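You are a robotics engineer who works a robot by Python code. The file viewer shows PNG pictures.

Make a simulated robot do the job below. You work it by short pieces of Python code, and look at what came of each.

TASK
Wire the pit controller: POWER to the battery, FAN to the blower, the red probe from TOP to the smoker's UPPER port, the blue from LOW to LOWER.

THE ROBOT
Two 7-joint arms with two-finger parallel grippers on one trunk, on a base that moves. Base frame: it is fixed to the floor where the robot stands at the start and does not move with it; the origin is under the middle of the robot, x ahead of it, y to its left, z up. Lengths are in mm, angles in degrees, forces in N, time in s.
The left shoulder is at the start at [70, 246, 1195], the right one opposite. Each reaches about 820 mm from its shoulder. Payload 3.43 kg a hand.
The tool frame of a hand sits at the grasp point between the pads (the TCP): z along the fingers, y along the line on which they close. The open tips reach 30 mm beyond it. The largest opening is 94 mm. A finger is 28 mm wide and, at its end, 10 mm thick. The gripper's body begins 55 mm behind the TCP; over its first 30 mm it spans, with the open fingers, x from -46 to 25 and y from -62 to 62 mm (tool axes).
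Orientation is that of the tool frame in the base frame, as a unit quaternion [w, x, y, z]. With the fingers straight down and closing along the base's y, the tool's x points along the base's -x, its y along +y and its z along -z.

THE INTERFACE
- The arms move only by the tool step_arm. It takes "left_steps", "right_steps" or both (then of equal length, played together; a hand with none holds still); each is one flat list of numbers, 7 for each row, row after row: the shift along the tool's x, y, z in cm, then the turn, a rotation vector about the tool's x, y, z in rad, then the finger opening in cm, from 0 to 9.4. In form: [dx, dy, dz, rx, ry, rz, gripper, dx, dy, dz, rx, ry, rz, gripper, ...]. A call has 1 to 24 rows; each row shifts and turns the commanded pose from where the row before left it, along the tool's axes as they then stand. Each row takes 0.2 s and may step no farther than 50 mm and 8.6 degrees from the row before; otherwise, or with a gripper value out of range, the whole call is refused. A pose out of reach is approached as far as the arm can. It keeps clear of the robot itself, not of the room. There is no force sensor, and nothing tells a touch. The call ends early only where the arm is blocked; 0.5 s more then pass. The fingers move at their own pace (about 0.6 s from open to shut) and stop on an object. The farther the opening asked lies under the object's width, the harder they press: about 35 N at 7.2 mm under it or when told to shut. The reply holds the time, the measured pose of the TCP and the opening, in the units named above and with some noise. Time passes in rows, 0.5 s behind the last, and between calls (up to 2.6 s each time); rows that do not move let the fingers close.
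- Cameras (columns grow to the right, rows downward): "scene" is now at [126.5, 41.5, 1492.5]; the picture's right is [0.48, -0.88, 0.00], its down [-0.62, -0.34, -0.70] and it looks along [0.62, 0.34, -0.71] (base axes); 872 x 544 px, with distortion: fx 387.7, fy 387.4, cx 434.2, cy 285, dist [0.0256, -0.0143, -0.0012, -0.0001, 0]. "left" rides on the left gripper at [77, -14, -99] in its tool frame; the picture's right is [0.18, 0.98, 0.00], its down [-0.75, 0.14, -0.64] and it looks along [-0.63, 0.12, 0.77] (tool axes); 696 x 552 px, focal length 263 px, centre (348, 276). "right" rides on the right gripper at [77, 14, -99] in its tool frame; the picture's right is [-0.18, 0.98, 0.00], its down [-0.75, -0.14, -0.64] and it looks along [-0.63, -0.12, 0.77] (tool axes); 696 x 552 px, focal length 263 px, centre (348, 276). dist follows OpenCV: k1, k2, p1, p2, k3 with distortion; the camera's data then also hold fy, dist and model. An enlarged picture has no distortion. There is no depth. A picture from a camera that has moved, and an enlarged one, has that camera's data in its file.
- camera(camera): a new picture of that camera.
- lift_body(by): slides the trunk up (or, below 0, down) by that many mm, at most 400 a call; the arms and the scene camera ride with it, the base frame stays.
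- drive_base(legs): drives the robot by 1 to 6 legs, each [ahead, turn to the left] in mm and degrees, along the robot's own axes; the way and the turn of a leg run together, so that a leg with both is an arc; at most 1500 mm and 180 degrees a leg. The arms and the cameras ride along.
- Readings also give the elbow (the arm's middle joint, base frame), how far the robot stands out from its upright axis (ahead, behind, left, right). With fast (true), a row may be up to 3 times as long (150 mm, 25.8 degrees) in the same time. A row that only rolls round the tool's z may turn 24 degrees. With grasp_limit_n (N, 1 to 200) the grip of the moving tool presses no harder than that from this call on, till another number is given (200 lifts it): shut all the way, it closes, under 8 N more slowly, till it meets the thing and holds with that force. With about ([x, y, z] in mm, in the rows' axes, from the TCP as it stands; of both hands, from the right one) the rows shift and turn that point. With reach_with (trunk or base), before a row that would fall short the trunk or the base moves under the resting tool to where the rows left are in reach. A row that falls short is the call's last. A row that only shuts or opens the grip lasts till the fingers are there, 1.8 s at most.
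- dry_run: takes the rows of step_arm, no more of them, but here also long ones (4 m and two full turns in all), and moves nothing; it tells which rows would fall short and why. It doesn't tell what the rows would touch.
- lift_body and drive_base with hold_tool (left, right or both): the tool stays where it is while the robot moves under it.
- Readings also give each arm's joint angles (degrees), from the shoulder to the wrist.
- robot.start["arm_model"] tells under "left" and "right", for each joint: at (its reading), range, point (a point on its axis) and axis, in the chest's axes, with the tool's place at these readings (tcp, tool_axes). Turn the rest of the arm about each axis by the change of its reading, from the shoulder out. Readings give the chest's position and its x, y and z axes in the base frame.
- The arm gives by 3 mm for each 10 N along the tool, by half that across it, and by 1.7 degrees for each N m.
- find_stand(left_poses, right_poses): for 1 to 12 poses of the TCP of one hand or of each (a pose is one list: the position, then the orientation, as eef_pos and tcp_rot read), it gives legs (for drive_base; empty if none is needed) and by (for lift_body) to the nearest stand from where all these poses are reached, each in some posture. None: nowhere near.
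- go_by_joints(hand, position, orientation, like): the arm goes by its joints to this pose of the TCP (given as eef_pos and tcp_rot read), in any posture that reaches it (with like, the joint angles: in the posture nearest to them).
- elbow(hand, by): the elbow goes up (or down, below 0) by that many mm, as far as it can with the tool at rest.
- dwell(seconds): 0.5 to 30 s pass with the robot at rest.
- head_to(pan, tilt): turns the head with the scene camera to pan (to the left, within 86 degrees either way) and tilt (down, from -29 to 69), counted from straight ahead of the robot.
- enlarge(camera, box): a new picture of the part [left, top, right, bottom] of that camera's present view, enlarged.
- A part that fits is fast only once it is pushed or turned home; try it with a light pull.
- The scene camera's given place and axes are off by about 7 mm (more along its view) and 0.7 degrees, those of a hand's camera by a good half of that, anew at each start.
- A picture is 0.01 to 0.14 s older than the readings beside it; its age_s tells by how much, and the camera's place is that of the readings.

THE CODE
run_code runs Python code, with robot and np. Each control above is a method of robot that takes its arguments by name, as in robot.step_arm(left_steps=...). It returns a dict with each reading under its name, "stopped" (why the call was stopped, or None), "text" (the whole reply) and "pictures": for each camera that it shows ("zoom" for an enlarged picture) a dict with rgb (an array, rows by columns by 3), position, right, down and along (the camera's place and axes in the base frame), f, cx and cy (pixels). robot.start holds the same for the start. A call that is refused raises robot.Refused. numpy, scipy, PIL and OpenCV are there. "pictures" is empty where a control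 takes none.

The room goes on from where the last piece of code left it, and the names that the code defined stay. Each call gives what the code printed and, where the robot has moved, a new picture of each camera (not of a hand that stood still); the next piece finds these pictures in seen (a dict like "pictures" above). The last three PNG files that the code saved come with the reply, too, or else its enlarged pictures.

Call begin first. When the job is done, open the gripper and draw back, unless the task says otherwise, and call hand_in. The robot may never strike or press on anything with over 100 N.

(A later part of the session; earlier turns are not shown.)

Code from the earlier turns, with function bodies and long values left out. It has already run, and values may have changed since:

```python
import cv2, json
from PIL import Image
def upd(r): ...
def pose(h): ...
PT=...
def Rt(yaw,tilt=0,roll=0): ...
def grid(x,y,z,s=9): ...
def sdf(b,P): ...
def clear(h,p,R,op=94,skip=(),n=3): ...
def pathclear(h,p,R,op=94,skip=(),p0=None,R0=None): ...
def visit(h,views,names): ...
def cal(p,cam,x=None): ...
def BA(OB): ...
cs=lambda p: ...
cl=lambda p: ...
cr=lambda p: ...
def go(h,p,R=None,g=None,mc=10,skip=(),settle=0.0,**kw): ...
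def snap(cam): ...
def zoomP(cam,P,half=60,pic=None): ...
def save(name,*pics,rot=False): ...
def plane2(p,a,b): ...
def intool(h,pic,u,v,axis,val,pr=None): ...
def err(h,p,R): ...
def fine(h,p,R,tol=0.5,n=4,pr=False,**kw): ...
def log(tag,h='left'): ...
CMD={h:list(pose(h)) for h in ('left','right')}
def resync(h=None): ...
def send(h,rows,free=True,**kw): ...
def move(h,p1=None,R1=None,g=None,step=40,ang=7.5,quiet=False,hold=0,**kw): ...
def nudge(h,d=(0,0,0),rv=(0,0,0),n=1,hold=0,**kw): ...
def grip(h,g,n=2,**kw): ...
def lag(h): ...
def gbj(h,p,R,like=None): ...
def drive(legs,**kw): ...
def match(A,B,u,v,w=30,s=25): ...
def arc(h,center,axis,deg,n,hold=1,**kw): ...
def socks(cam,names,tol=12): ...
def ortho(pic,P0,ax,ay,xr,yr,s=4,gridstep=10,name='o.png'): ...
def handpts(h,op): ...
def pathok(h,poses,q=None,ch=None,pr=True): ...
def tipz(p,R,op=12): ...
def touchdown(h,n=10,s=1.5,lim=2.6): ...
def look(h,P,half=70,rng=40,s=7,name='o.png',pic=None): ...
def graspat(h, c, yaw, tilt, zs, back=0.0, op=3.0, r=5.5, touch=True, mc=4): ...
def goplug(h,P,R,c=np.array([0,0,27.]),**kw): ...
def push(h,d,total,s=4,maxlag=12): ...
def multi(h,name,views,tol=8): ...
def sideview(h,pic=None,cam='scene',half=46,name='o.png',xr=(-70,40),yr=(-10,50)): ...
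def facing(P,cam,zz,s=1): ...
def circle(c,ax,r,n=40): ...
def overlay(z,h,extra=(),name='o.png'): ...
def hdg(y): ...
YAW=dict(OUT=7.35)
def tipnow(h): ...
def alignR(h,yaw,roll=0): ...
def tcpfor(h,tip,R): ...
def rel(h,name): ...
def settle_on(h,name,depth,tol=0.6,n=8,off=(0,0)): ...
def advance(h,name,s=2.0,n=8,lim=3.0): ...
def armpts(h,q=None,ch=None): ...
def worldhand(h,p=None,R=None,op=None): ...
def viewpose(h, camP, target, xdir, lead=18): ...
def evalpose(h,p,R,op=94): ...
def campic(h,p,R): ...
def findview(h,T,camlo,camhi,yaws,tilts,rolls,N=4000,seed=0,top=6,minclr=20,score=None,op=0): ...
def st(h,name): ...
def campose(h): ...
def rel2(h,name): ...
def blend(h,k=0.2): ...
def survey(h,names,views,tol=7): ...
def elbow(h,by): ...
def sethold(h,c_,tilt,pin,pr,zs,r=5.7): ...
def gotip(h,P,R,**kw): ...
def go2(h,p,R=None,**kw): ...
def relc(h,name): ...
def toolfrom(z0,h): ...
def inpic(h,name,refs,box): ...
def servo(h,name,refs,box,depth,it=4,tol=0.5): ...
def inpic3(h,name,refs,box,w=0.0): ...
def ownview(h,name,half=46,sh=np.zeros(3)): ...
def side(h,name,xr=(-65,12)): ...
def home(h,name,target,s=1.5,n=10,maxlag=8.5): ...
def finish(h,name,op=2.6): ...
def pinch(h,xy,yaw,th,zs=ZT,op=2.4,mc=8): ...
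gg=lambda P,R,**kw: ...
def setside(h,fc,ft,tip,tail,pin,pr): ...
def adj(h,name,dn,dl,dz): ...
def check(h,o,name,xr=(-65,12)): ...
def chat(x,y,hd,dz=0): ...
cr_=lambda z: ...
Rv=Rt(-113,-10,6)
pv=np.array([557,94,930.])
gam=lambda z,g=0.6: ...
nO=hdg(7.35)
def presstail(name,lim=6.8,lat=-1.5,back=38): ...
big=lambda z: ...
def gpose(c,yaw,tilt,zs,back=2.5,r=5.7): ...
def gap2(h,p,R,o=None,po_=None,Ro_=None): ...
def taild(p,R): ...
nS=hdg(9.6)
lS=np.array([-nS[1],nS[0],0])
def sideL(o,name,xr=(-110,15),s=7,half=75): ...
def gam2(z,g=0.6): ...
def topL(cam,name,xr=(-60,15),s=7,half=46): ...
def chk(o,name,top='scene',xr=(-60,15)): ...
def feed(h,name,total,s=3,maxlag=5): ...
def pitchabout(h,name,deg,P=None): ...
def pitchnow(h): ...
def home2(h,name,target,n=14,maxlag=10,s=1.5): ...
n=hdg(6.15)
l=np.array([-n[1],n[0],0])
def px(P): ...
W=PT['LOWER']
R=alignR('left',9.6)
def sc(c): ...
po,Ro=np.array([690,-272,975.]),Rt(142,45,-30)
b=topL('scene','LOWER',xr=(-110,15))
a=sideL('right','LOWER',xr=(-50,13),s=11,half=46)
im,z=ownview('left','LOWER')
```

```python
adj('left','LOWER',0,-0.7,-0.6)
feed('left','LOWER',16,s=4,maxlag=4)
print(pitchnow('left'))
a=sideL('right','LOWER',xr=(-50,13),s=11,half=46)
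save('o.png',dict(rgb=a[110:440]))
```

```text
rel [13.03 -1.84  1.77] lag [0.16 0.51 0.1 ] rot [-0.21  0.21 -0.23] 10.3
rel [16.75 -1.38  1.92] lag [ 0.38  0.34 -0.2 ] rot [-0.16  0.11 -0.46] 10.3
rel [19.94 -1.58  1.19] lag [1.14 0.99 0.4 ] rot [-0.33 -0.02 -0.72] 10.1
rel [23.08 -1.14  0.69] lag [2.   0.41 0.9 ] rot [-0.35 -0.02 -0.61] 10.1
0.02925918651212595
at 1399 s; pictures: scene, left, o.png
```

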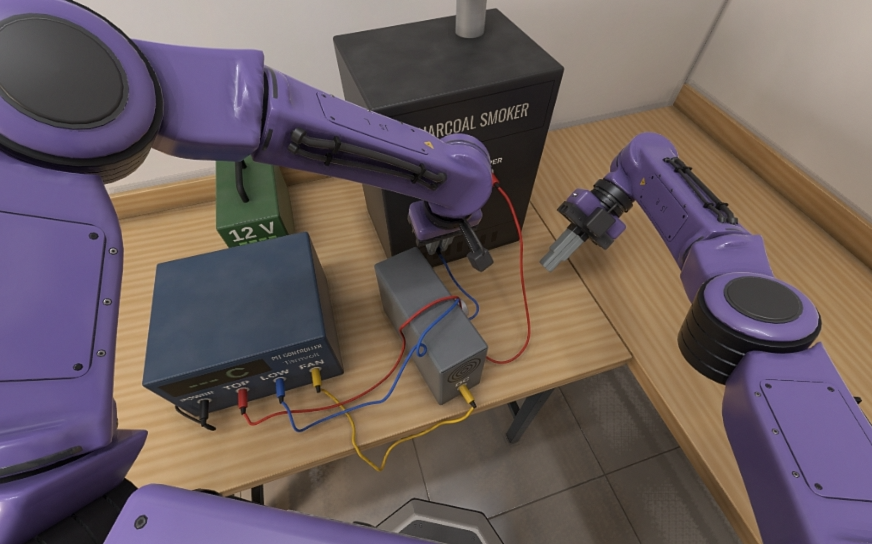

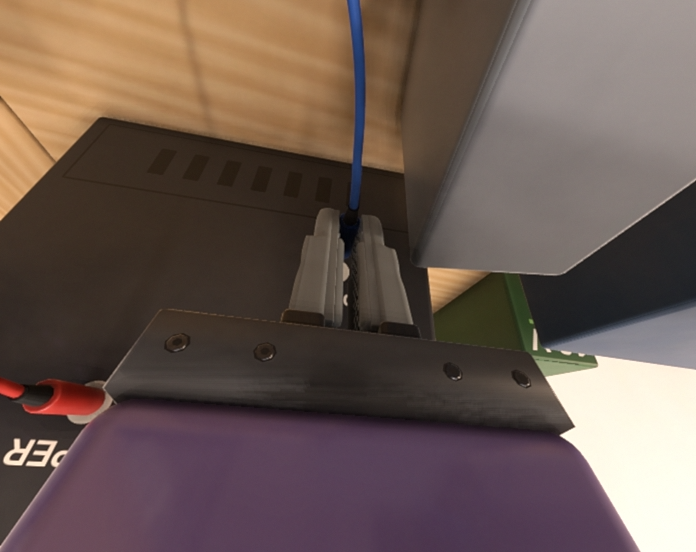

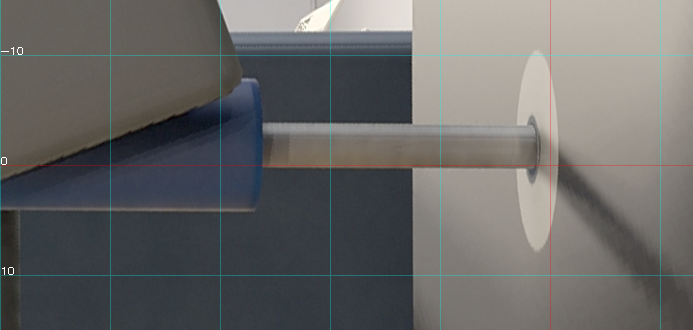

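```python
p_,Rc=CMD['left'];arc('left',p_+Rc@[-5,0,30],[0,0,1],0.6,1,hold=1,free=False)
adj('left','LOWER',0,-0.4,-0.4);st('left','LOWER')
YAW['LOWER']=9.9
home2('left','LOWER',48.5,n=10,maxlag=8.5,s=2)
a=sideL('right','LOWER',xr=(-50,13),s=11,half=46)
save('o.png',dict(rgb=a[110:440]))
```

```text
rel [23.48 -1.15  0.58] lag [1.59 0.43 0.6 ] rot [-0.28 -0.02 -0.46] 10.1
rel [23.64 -0.9   1.68] lag [ 3.42  0.04 -0.5 ] rot [-0.28 -0.02 -0.46] 10.0
rel [26.08 -1.06  2.22] lag [ 2.93  0.28 -1.2 ] rot [-0.13 -0.12 -0.55] 10.0
rel [27.18 -1.3   2.82] lag [ 3.71  0.37 -1.87] rot [-0.11 -0.37 -0.44] 9.9
rel [27.6  -1.39  2.71] lag [ 5.06  0.25 -2.14] rot [ 0.05 -0.85 -0.31] 10.0
rel [31.23 -1.92  2.87] lag [ 3.54  1.15 -1.71] rot [-0.26 -0.67 -0.49] 10.0
rel [31.61 -0.97  0.77] lag [5.41 0.18 0.78] rot [-0.34 -0.14 -0.48] 10.0
rel [34.03 -0.53  0.47] lag [ 4.8  -0.26  0.33] rot [-0.08 -0.47 -0.55] 10.1
rel [36.21 -0.13  0.92] lag [ 4.46 -0.78 -0.33] rot [-0.05 -0.84 -0.44] 9.8
rel [39.02 -1.16  1.8 ] lag [ 3.82  0.39 -0.73] rot [-0.3  -0.52 -0.48] 9.8
rel [41.09  0.44  0.84] lag [ 3.76 -0.98  0.27] rot [-0.39 -0.51 -0.62] 9.8
at 1412 s; pictures: scene, left, o.png
```

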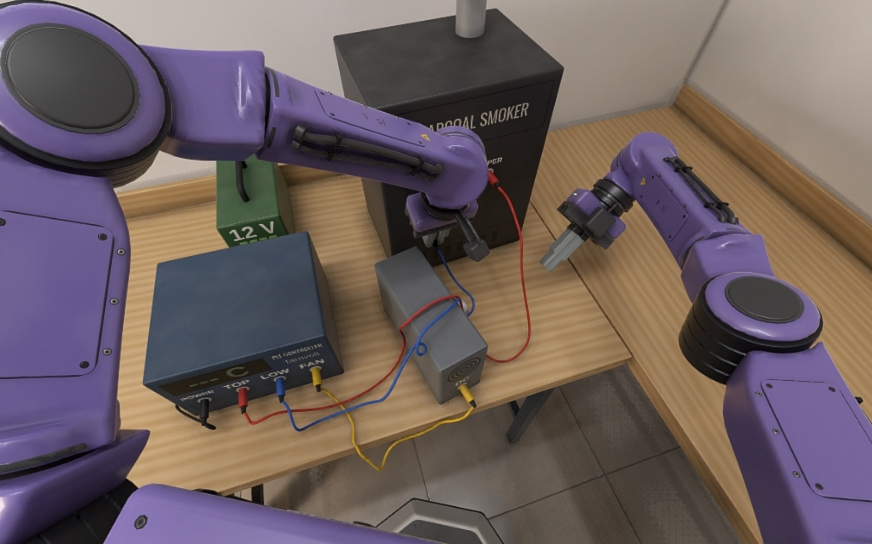

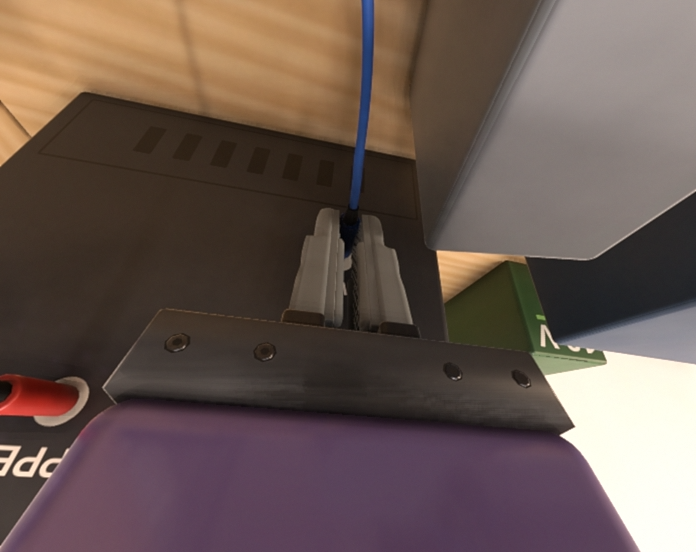

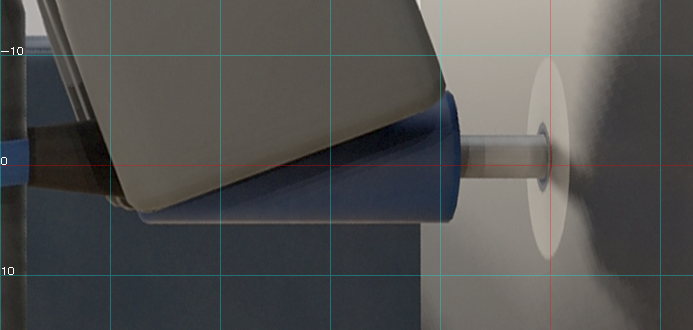

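```python
home2('left','LOWER',49.5,n=12,maxlag=9,s=1.5)
a=sideL('right','LOWER',xr=(-50,13),s=11,half=46)
save('o.png',dict(rgb=a[110:440]))
```

```text
rel [41.55 -0.46  1.24] lag [ 4.81 -0.08 -0.13] rot [-0.39 -0.51 -0.62] 9.8
rel [43.14 -1.38  0.94] lag [4.72 0.7  0.17] rot [-0.41 -0.51 -0.51] 9.8
rel [45.3  -0.64  0.64] lag [ 4.06 -0.04  0.47] rot [-0.41 -0.51 -0.51] 9.8
rel [47.58 -0.33  1.34] lag [ 3.27 -0.35 -0.23] rot [-0.41 -0.51 -0.51] 9.8
rel [48.11 -0.22  1.34] lag [ 4.24 -0.46 -0.23] rot [-0.41 -0.51 -0.51] 9.8
rel [48.99 -0.98  0.44] lag [4.86 0.3  0.67] rot [-0.41 -0.51 -0.51] 9.9
rel [49.02 -1.09  0.35] lag [6.26 0.32 0.57] rot [-0.29 -0.63 -0.48] 9.9
rel [49.02 -1.09  0.45] lag [7.76 0.32 0.47] rot [-0.29 -0.63 -0.48] 9.8
at 1418 s; pictures: scene, left, o.png
```

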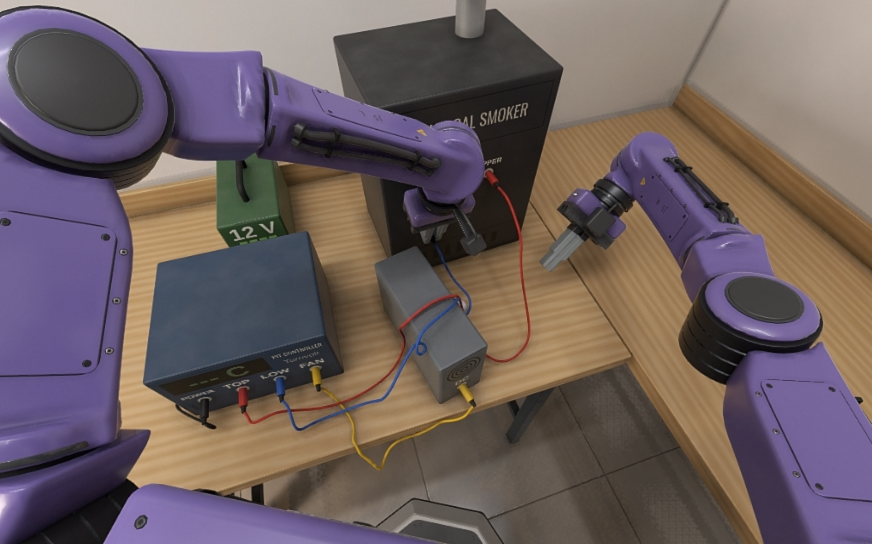

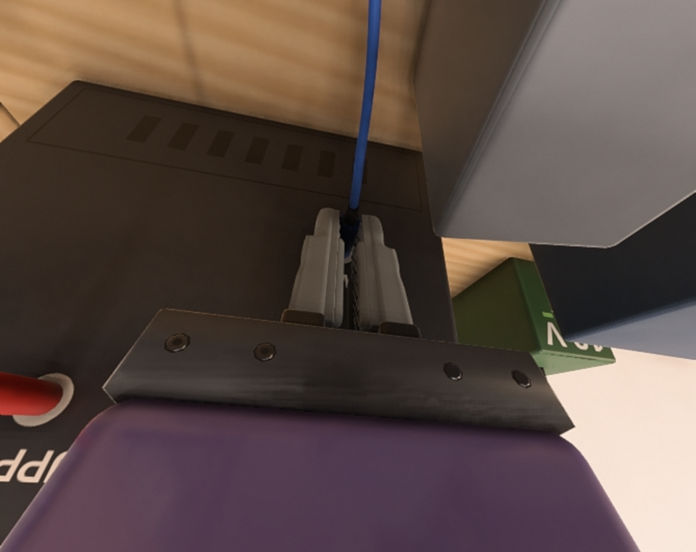

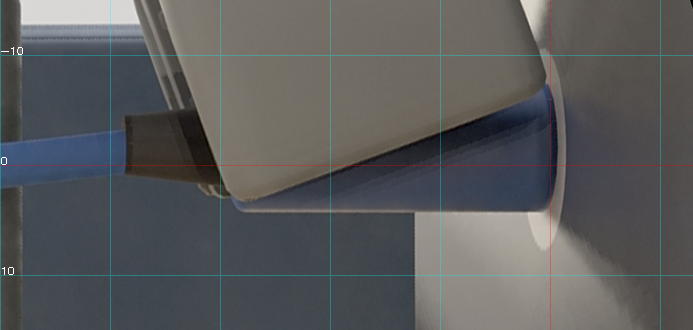

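```python
finish('left','LOWER',op=2.0)
z=zoomP('right',W-nS*12,46);save('s.png',dict(rgb=cv2.resize(gam(z,0.7)['rgb'][100:450,130:560],None,fx=2,fy=2,interpolation=cv2.INTER_CUBIC)))
```

```text
rel [49.02 -0.96  0.92] lag [-1.22  0.17  0.77] rot [-0.34 -0.05 -0.48] 9.9
rel [49.02 -1.02  0.84] lag [6.18 0.19 0.57] rot [-0.45 -0.29 -0.39] 9.9
rel [48.97 -1.09  0.87] lag [1.28 0.17 0.67] rot [-0.35 -0.17 -0.37] 9.9
opening 20.1
at 1425 s; pictures: scene, left, s.png
```

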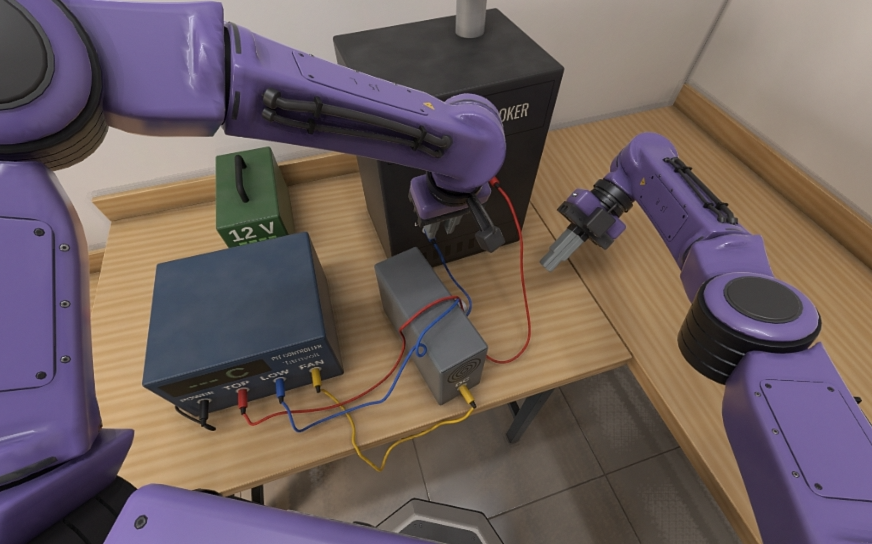

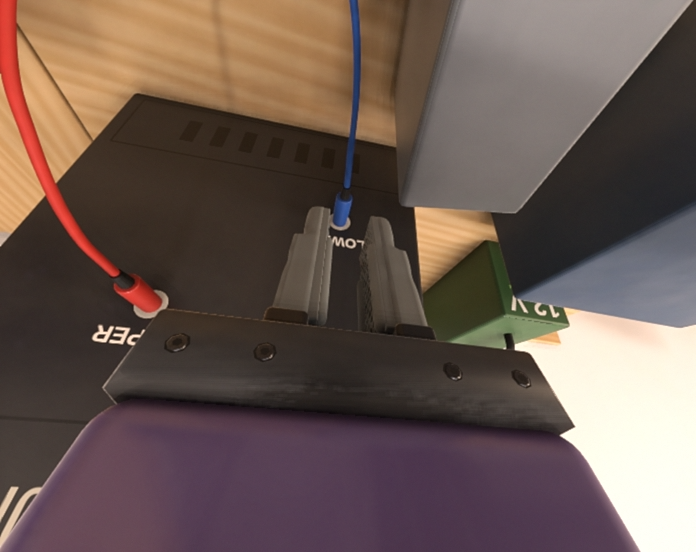

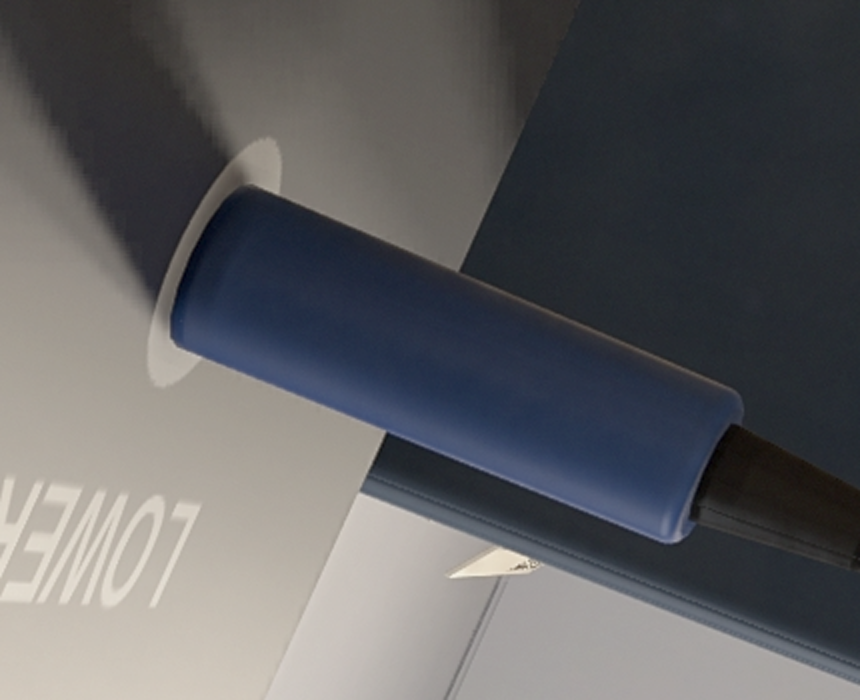

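```python
go2('right',[650,-390,1040],Rt(130,35,-20),step=20)
go2('right',[540,-440,1130],Rt(90,20))
go2('left',pose('left')[0]-nS*60+[0,30,70],step=20)
go2('left',[640,60,1150],Rt(-30,15))
drive([[0,26.5],[-85,0]],hold_tool='both')
```

```text
right [ 651.4 -387.4 1038.2] z [-0.152, 0.622, -0.768] y [-0.72, -0.602, -0.345] open 0.0 J [94.0, 36.0, 78.0, 50.0, -1.0, -123.0, -99.0] elb [355.0, -434.0, 1209.0]
right [ 542.  -442.7 1131.1] z [0.003, 0.34, -0.94] y [-1.0, 0.002, -0.003] open 0.0 J [124.0, 63.0, 64.0, 89.0, -17.0, -116.0, -48.0] elb [207.0, -488.0, 1272.0]
left [ 662.4  -53.8 1131.1] z [0.344, 0.067, -0.937] y [-0.185, 0.983, 0.003] open 20.1 J [148.0, 15.0, 50.0, 107.0, -36.0, -80.0, 122.0] elb [520.0, 238.0, 1428.0]
left [ 640.2   59.5 1149.2] z [0.225, -0.125, -0.966] y [0.495, 0.869, 0.003] open 20.1 J [152.0, 52.0, 52.0, 127.0, -41.0, -87.0, 80.0] elb [523.0, 410.0, 1361.0]
base [107.4, 33.5, 6.6] None
left [ 639.3   58.7 1151. ] z [0.224, -0.123, -0.967] y [0.497, 0.868, 0.004] open 20.1 J [125.0, 11.0, 69.0, 82.0, -37.0, -84.0, 51.0] elb [385.0, 344.0, 1355.0]
right [ 540.1 -443.1 1131.4] z [0.003, 0.345, -0.939] y [-1.0, 0.002, -0.003] open 0.0 J [138.0, 99.0, 67.0, 94.0, -14.0, -147.0, -20.0] elb [234.0, -490.0, 1172.0]
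at 1440 s; pictures: scene, right, left
```

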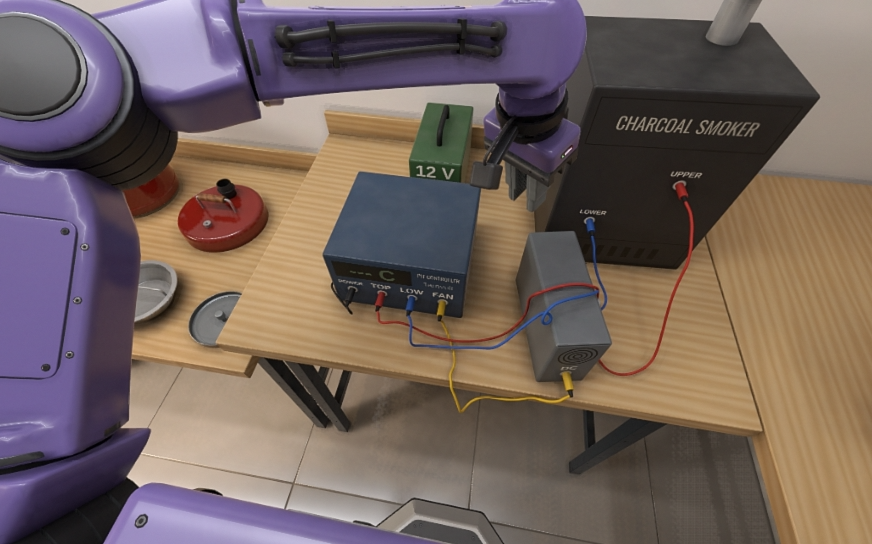

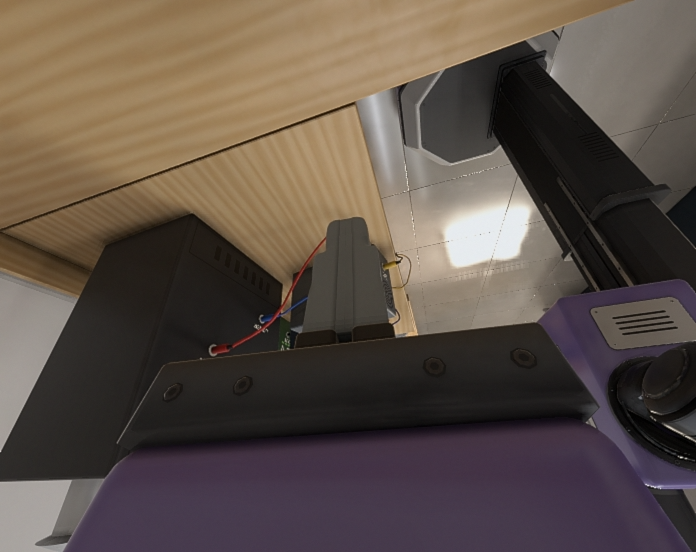

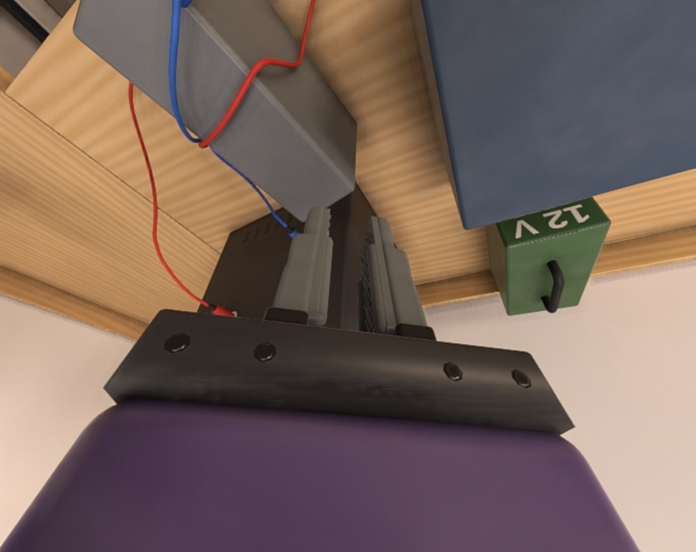

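```python
go2('left',[545,110,1100],Rt(-80,0),g=0)
Z=[]
for i,nm in enumerate(['FAN','LOW','TOP','POWER']):
    go2('left',pv+l*(55*i)-n*6+[0,0,50],Rv,mc=8,step=20,settle=0.8)
    Z.append(zoomP('left',PT[nm]-n*4,46))
big=lambda z:dict(rgb=cv2.resize(gam(z)['rgb'][130:420,260:470],None,fx=2,fy=2,interpolation=cv2.INTER_CUBIC))
save('s.png',*[big(z) for z in Z])
```

```text
left [ 545.1  110.  1100.1] z [0.002, -0.004, -1.0] y [0.984, 0.176, 0.001] open 0.1 J [119.0, 23.0, 74.0, 101.0, -34.0, -98.0, 16.0] elb [383.0, 405.0, 1322.0]
left [550.9  94.2 979.8] z [0.161, 0.117, -0.98] y [0.916, -0.387, 0.104] open 0.1 J [106.0, 17.0, 71.0, 104.0, -62.0, -92.0, -6.0] elb [417.0, 376.0, 1263.0]
left [545.6 148.7 980.4] z [0.161, 0.117, -0.98] y [0.916, -0.387, 0.104] open 0.1 J [106.0, 28.0, 70.0, 112.0, -64.0, -92.0, -8.0] elb [396.0, 427.0, 1258.0]
left [536.7 202.7 979.9] z [0.161, 0.117, -0.98] y [0.916, -0.387, 0.104] open 0.1 J [107.0, 38.0, 68.0, 118.0, -67.0, -92.0, -13.0] elb [365.0, 471.0, 1255.0]
left [534.9 257.4 981.1] z [0.161, 0.117, -0.98] y [0.916, -0.387, 0.104] open 0.1 J [108.0, 49.0, 66.0, 121.0, -69.0, -93.0, -19.0] elb [328.0, 509.0, 1252.0]
at 1451 s; pictures: scene, left, s.png
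```

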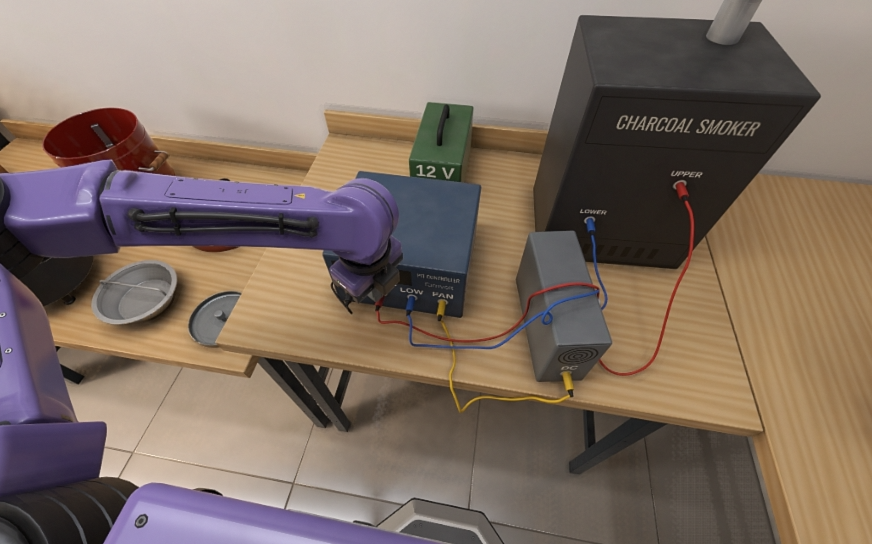

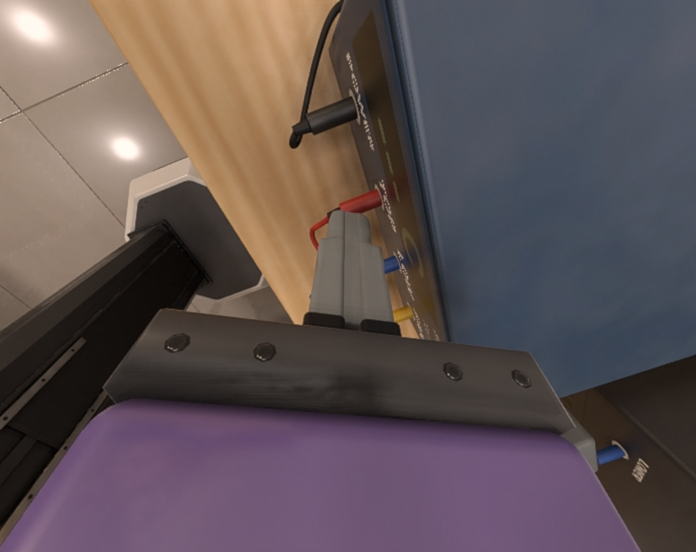

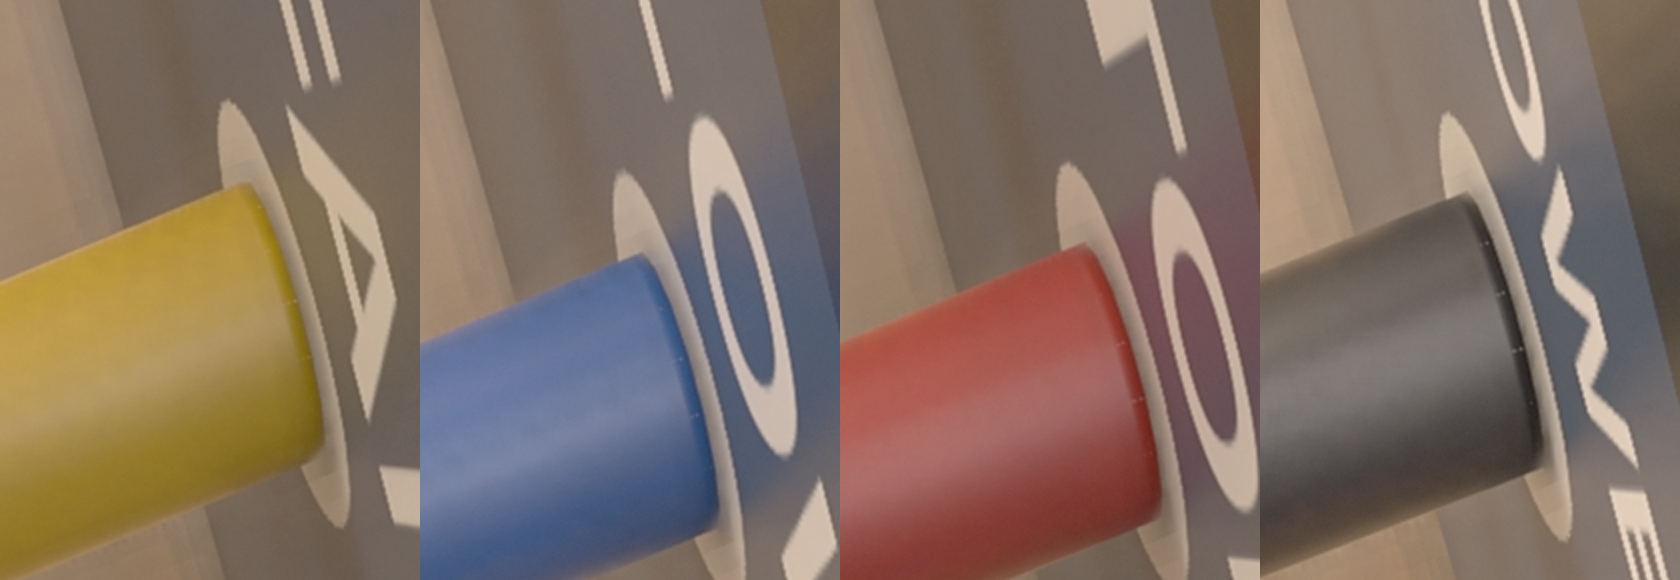

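```python
go2('left',pose('left')[0]+[-10,0,125],mc=8,step=25)
go2('left',[780,260,1110],Rt(-119,-1,32))
go2('left',[830,200,1055],Rt(-119,-1,32),settle=0.8,step=25)
zo=zoomP('left',PT['OUT']-nO*8,46)
go2('left',[760,280,1130],Rt(-110,0,20))
go2('left',[520,450,1150],Rt(-60,15))
zd=zoomP('right',PT['DC']-hdg(19.4)*10,46)
ps=snap('scene');p0=cal(robot.start['pictures']['scene'],'scene')
import cv2
def undist(pic):
    q=dict(pic)
    if 'dist' in pic and pic['dist'] is not None:
        K=np.array([[pic['f'],0,pic['cx']],[0,pic.get('fy',pic['f']),pic['cy']],[0,0,1]])
        q['rgb']=cv2.undistort(pic['rgb'],K,np.array(pic['dist'],float))
    return q
A=[ortho(gam2(undist(p),0.8),[0,0,998],np.array([0,-1.,0]),np.array([-1.,0,0]),(-400,130),(-830,-470),s=2,gridstep=50,name=None) for p in (p0,ps)]
Image.fromarray(np.vstack(A)).save('o.png');save('s.png',gam(zo),gam(zd))
```

```text
left [ 526.7  257.2 1105.7] z [0.161, 0.117, -0.98] y [0.916, -0.387, 0.104] open 0.1 J [123.0, 50.0, 72.0, 120.0, -46.0, -106.0, -18.0] elb [303.0, 510.0, 1302.0]
left [ 776.4  259.3 1112.4] z [0.472, -0.236, -0.85] y [0.74, -0.417, 0.527] open 0.1 J [99.0, 33.0, 88.0, 70.0, -66.0, -75.0, -66.0] elb [389.0, 449.0, 1235.0]
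left [ 832.4  198.6 1056.7] z [0.476, -0.239, -0.847] y [0.738, -0.415, 0.532] open 0.1 J [93.0, 14.0, 87.0, 47.0, -67.0, -68.0, -74.0] elb [429.0, 366.0, 1210.0]
left [ 760.5  278.  1129.3] z [0.323, -0.115, -0.939] y [0.882, -0.323, 0.343] open 0.1 J [105.0, 29.0, 84.0, 64.0, -55.0, -92.0, -54.0] elb [394.0, 430.0, 1263.0]
left [ 515.5  448.6 1150.3] z [0.132, -0.223, -0.966] y [0.866, 0.5, 0.003] open 0.1 J [127.0, 80.0, 72.0, 107.0, -31.0, -116.0, 1.0] elb [184.0, 575.0, 1236.0]
at 1462 s; pictures: scene, left, o.png, s.png
```

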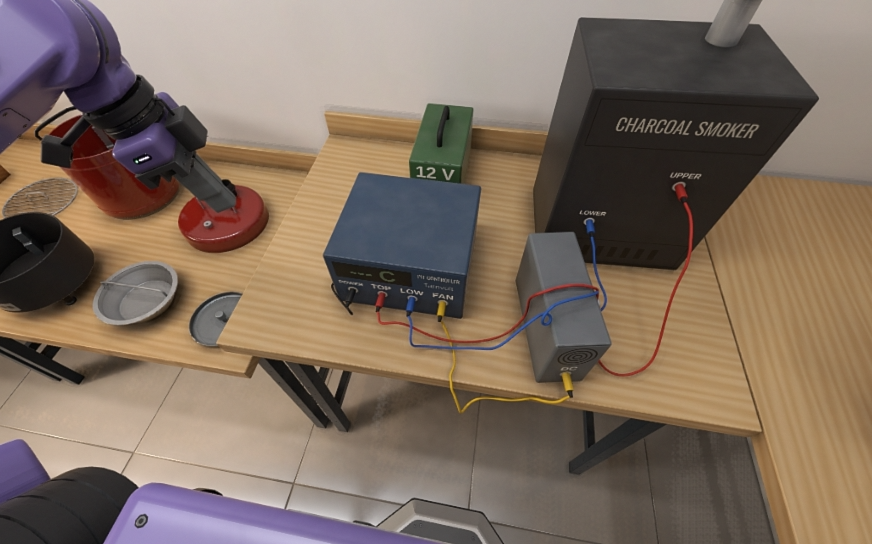

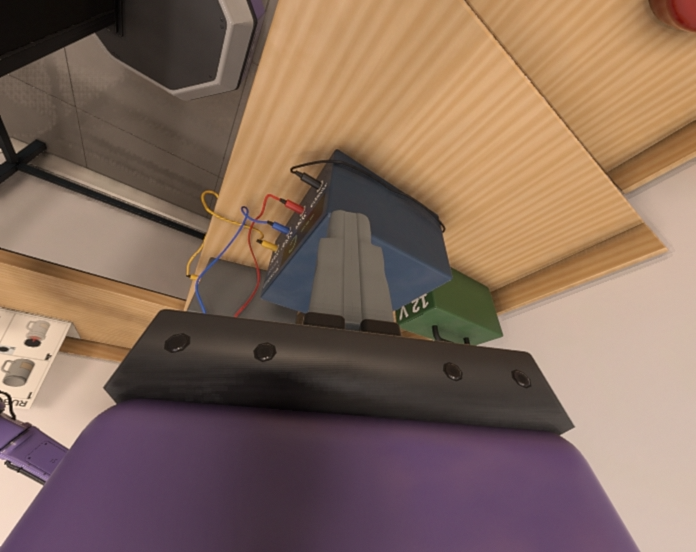

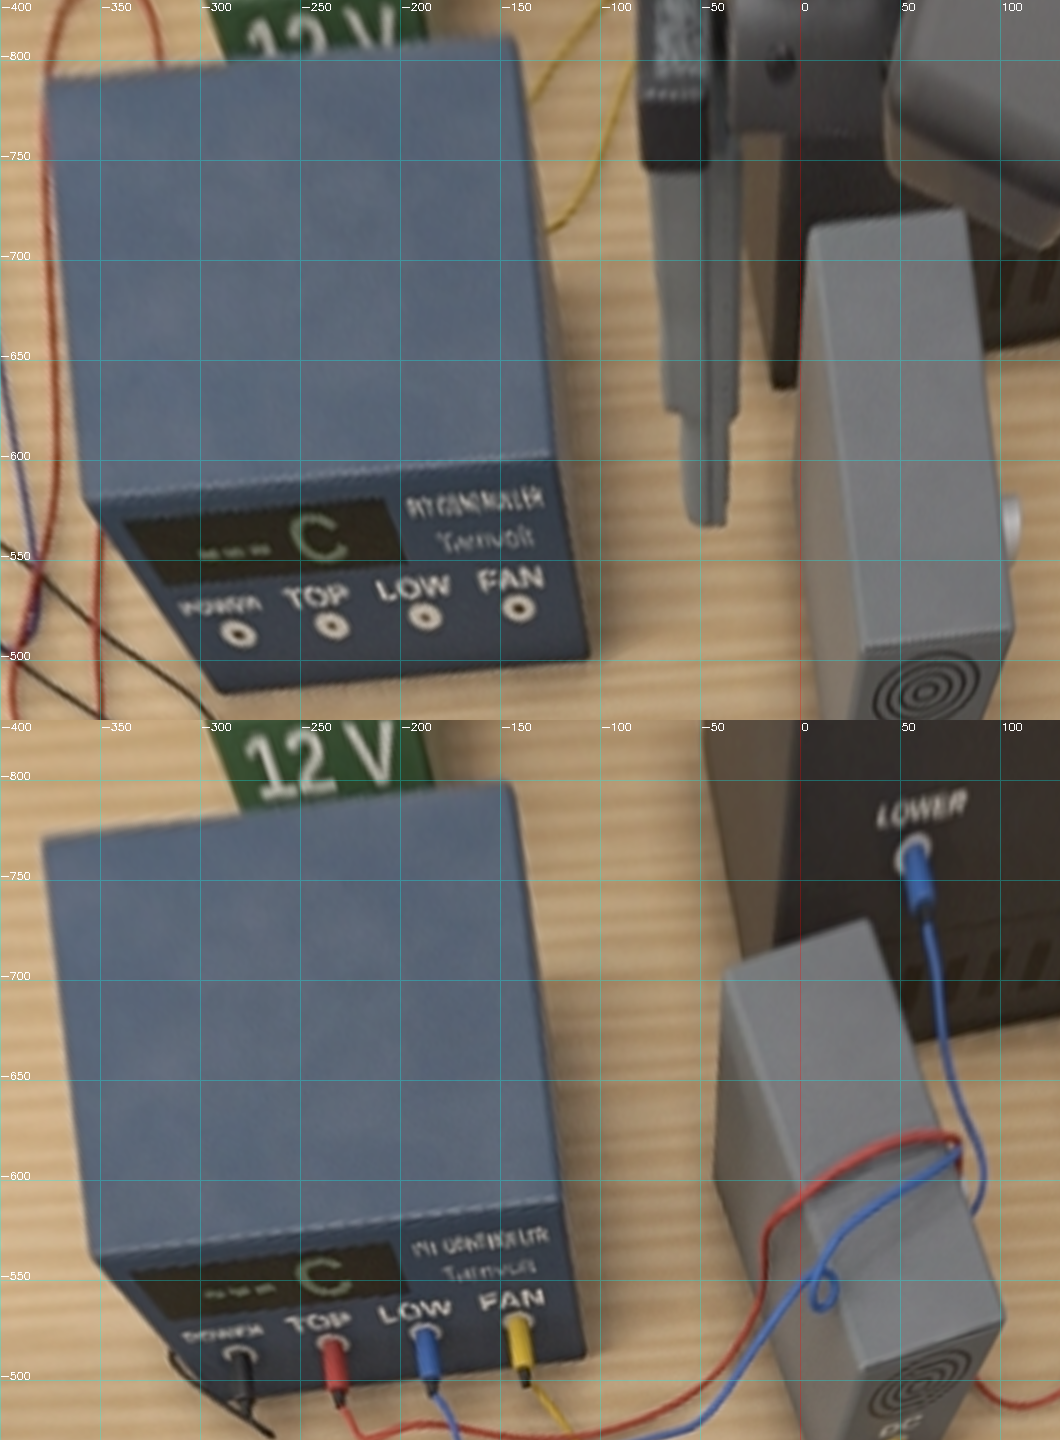

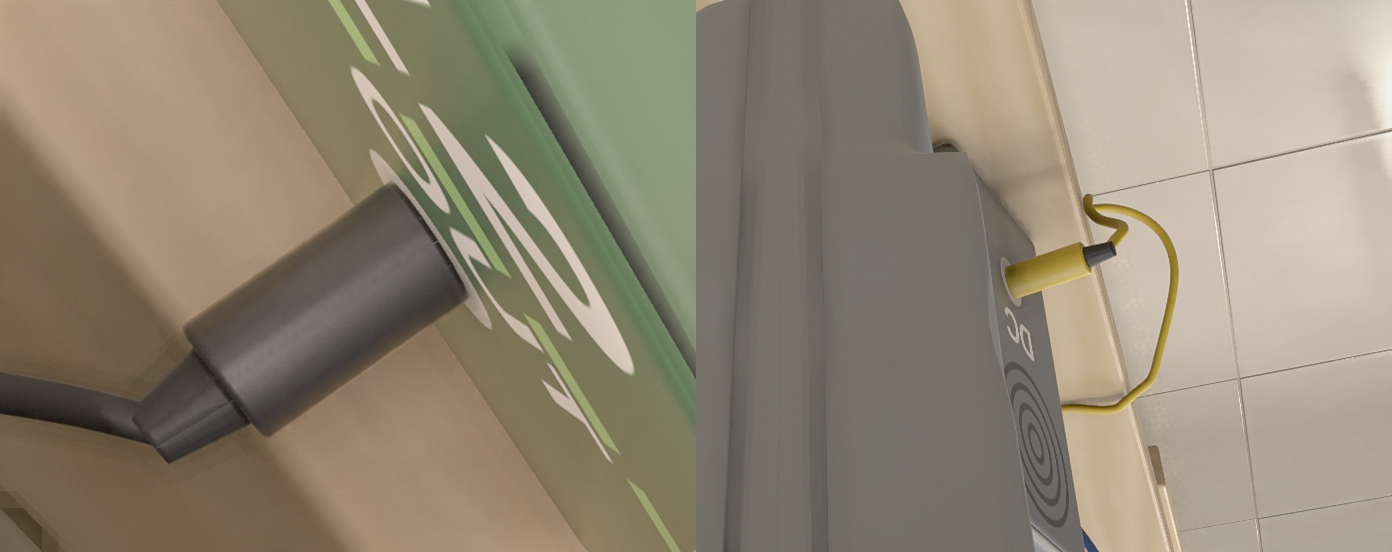

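```python
grip('left',8.0,3);grip('right',8.0,3)
drive([[-150,0]])
upd(robot.dwell(seconds=5))
ps=snap('scene')
save('s.png',zoomP('scene',[560,240,920],55,ps),zoomP('scene',[660,-90,970],95,ps))
```

```text
opening 79.6
opening 79.9
base [-39.0, 20.2, 6.3] None
left [ 367.   431.2 1149.3] z [0.131, -0.217, -0.967] y [0.864, 0.503, 0.004] open 79.6 J [127.0, 81.0, 72.0, 107.0, -31.0, -116.0, 1.0] elb [35.0, 556.0, 1238.0]
right [ 392.3 -458.7 1130.9] z [0.0, 0.345, -0.939] y [-1.0, 0.001, 0.0] open 79.9 J [138.0, 99.0, 66.0, 94.0, -15.0, -146.0, -20.0] elb [85.0, -508.0, 1175.0]
at 1472 s; pictures: scene, right, left, s.png
```

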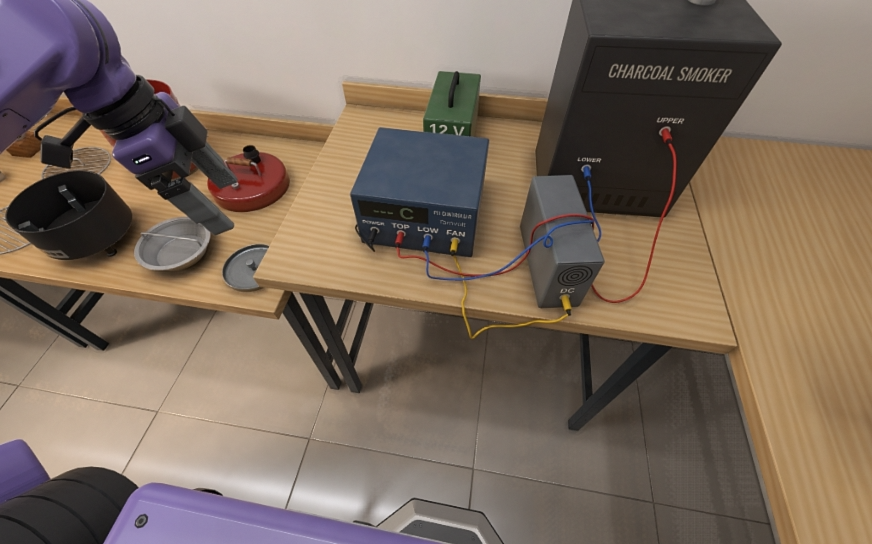

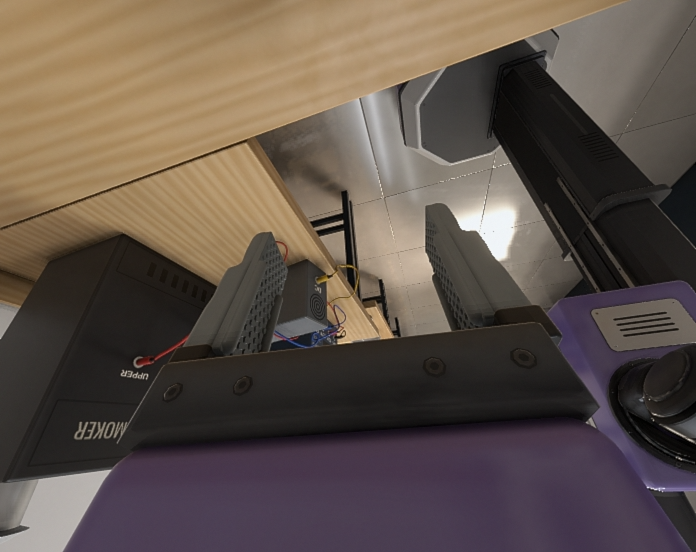

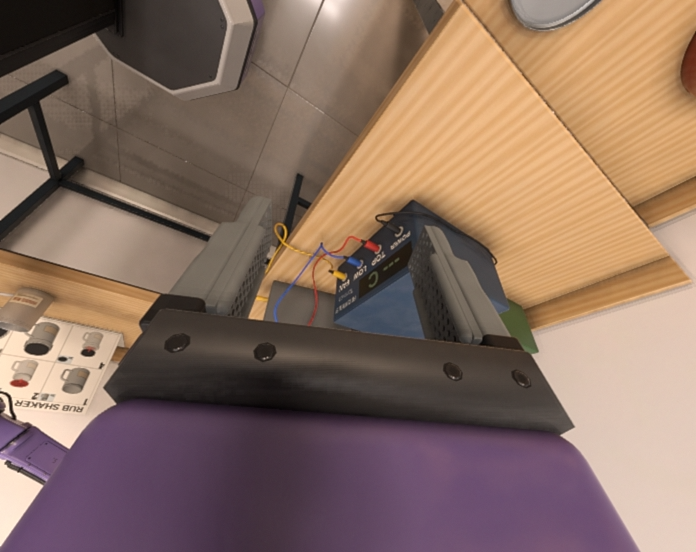

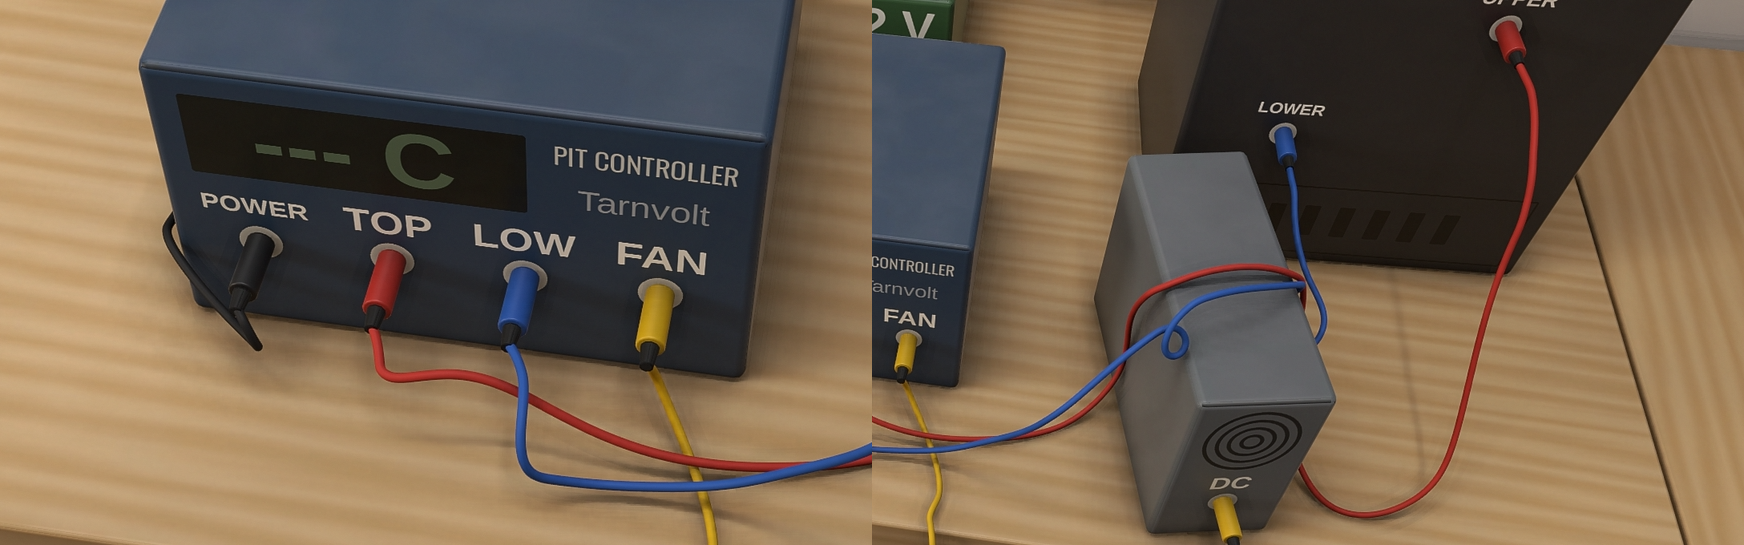

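Request:
hand_in()

```text
Handed in.
```

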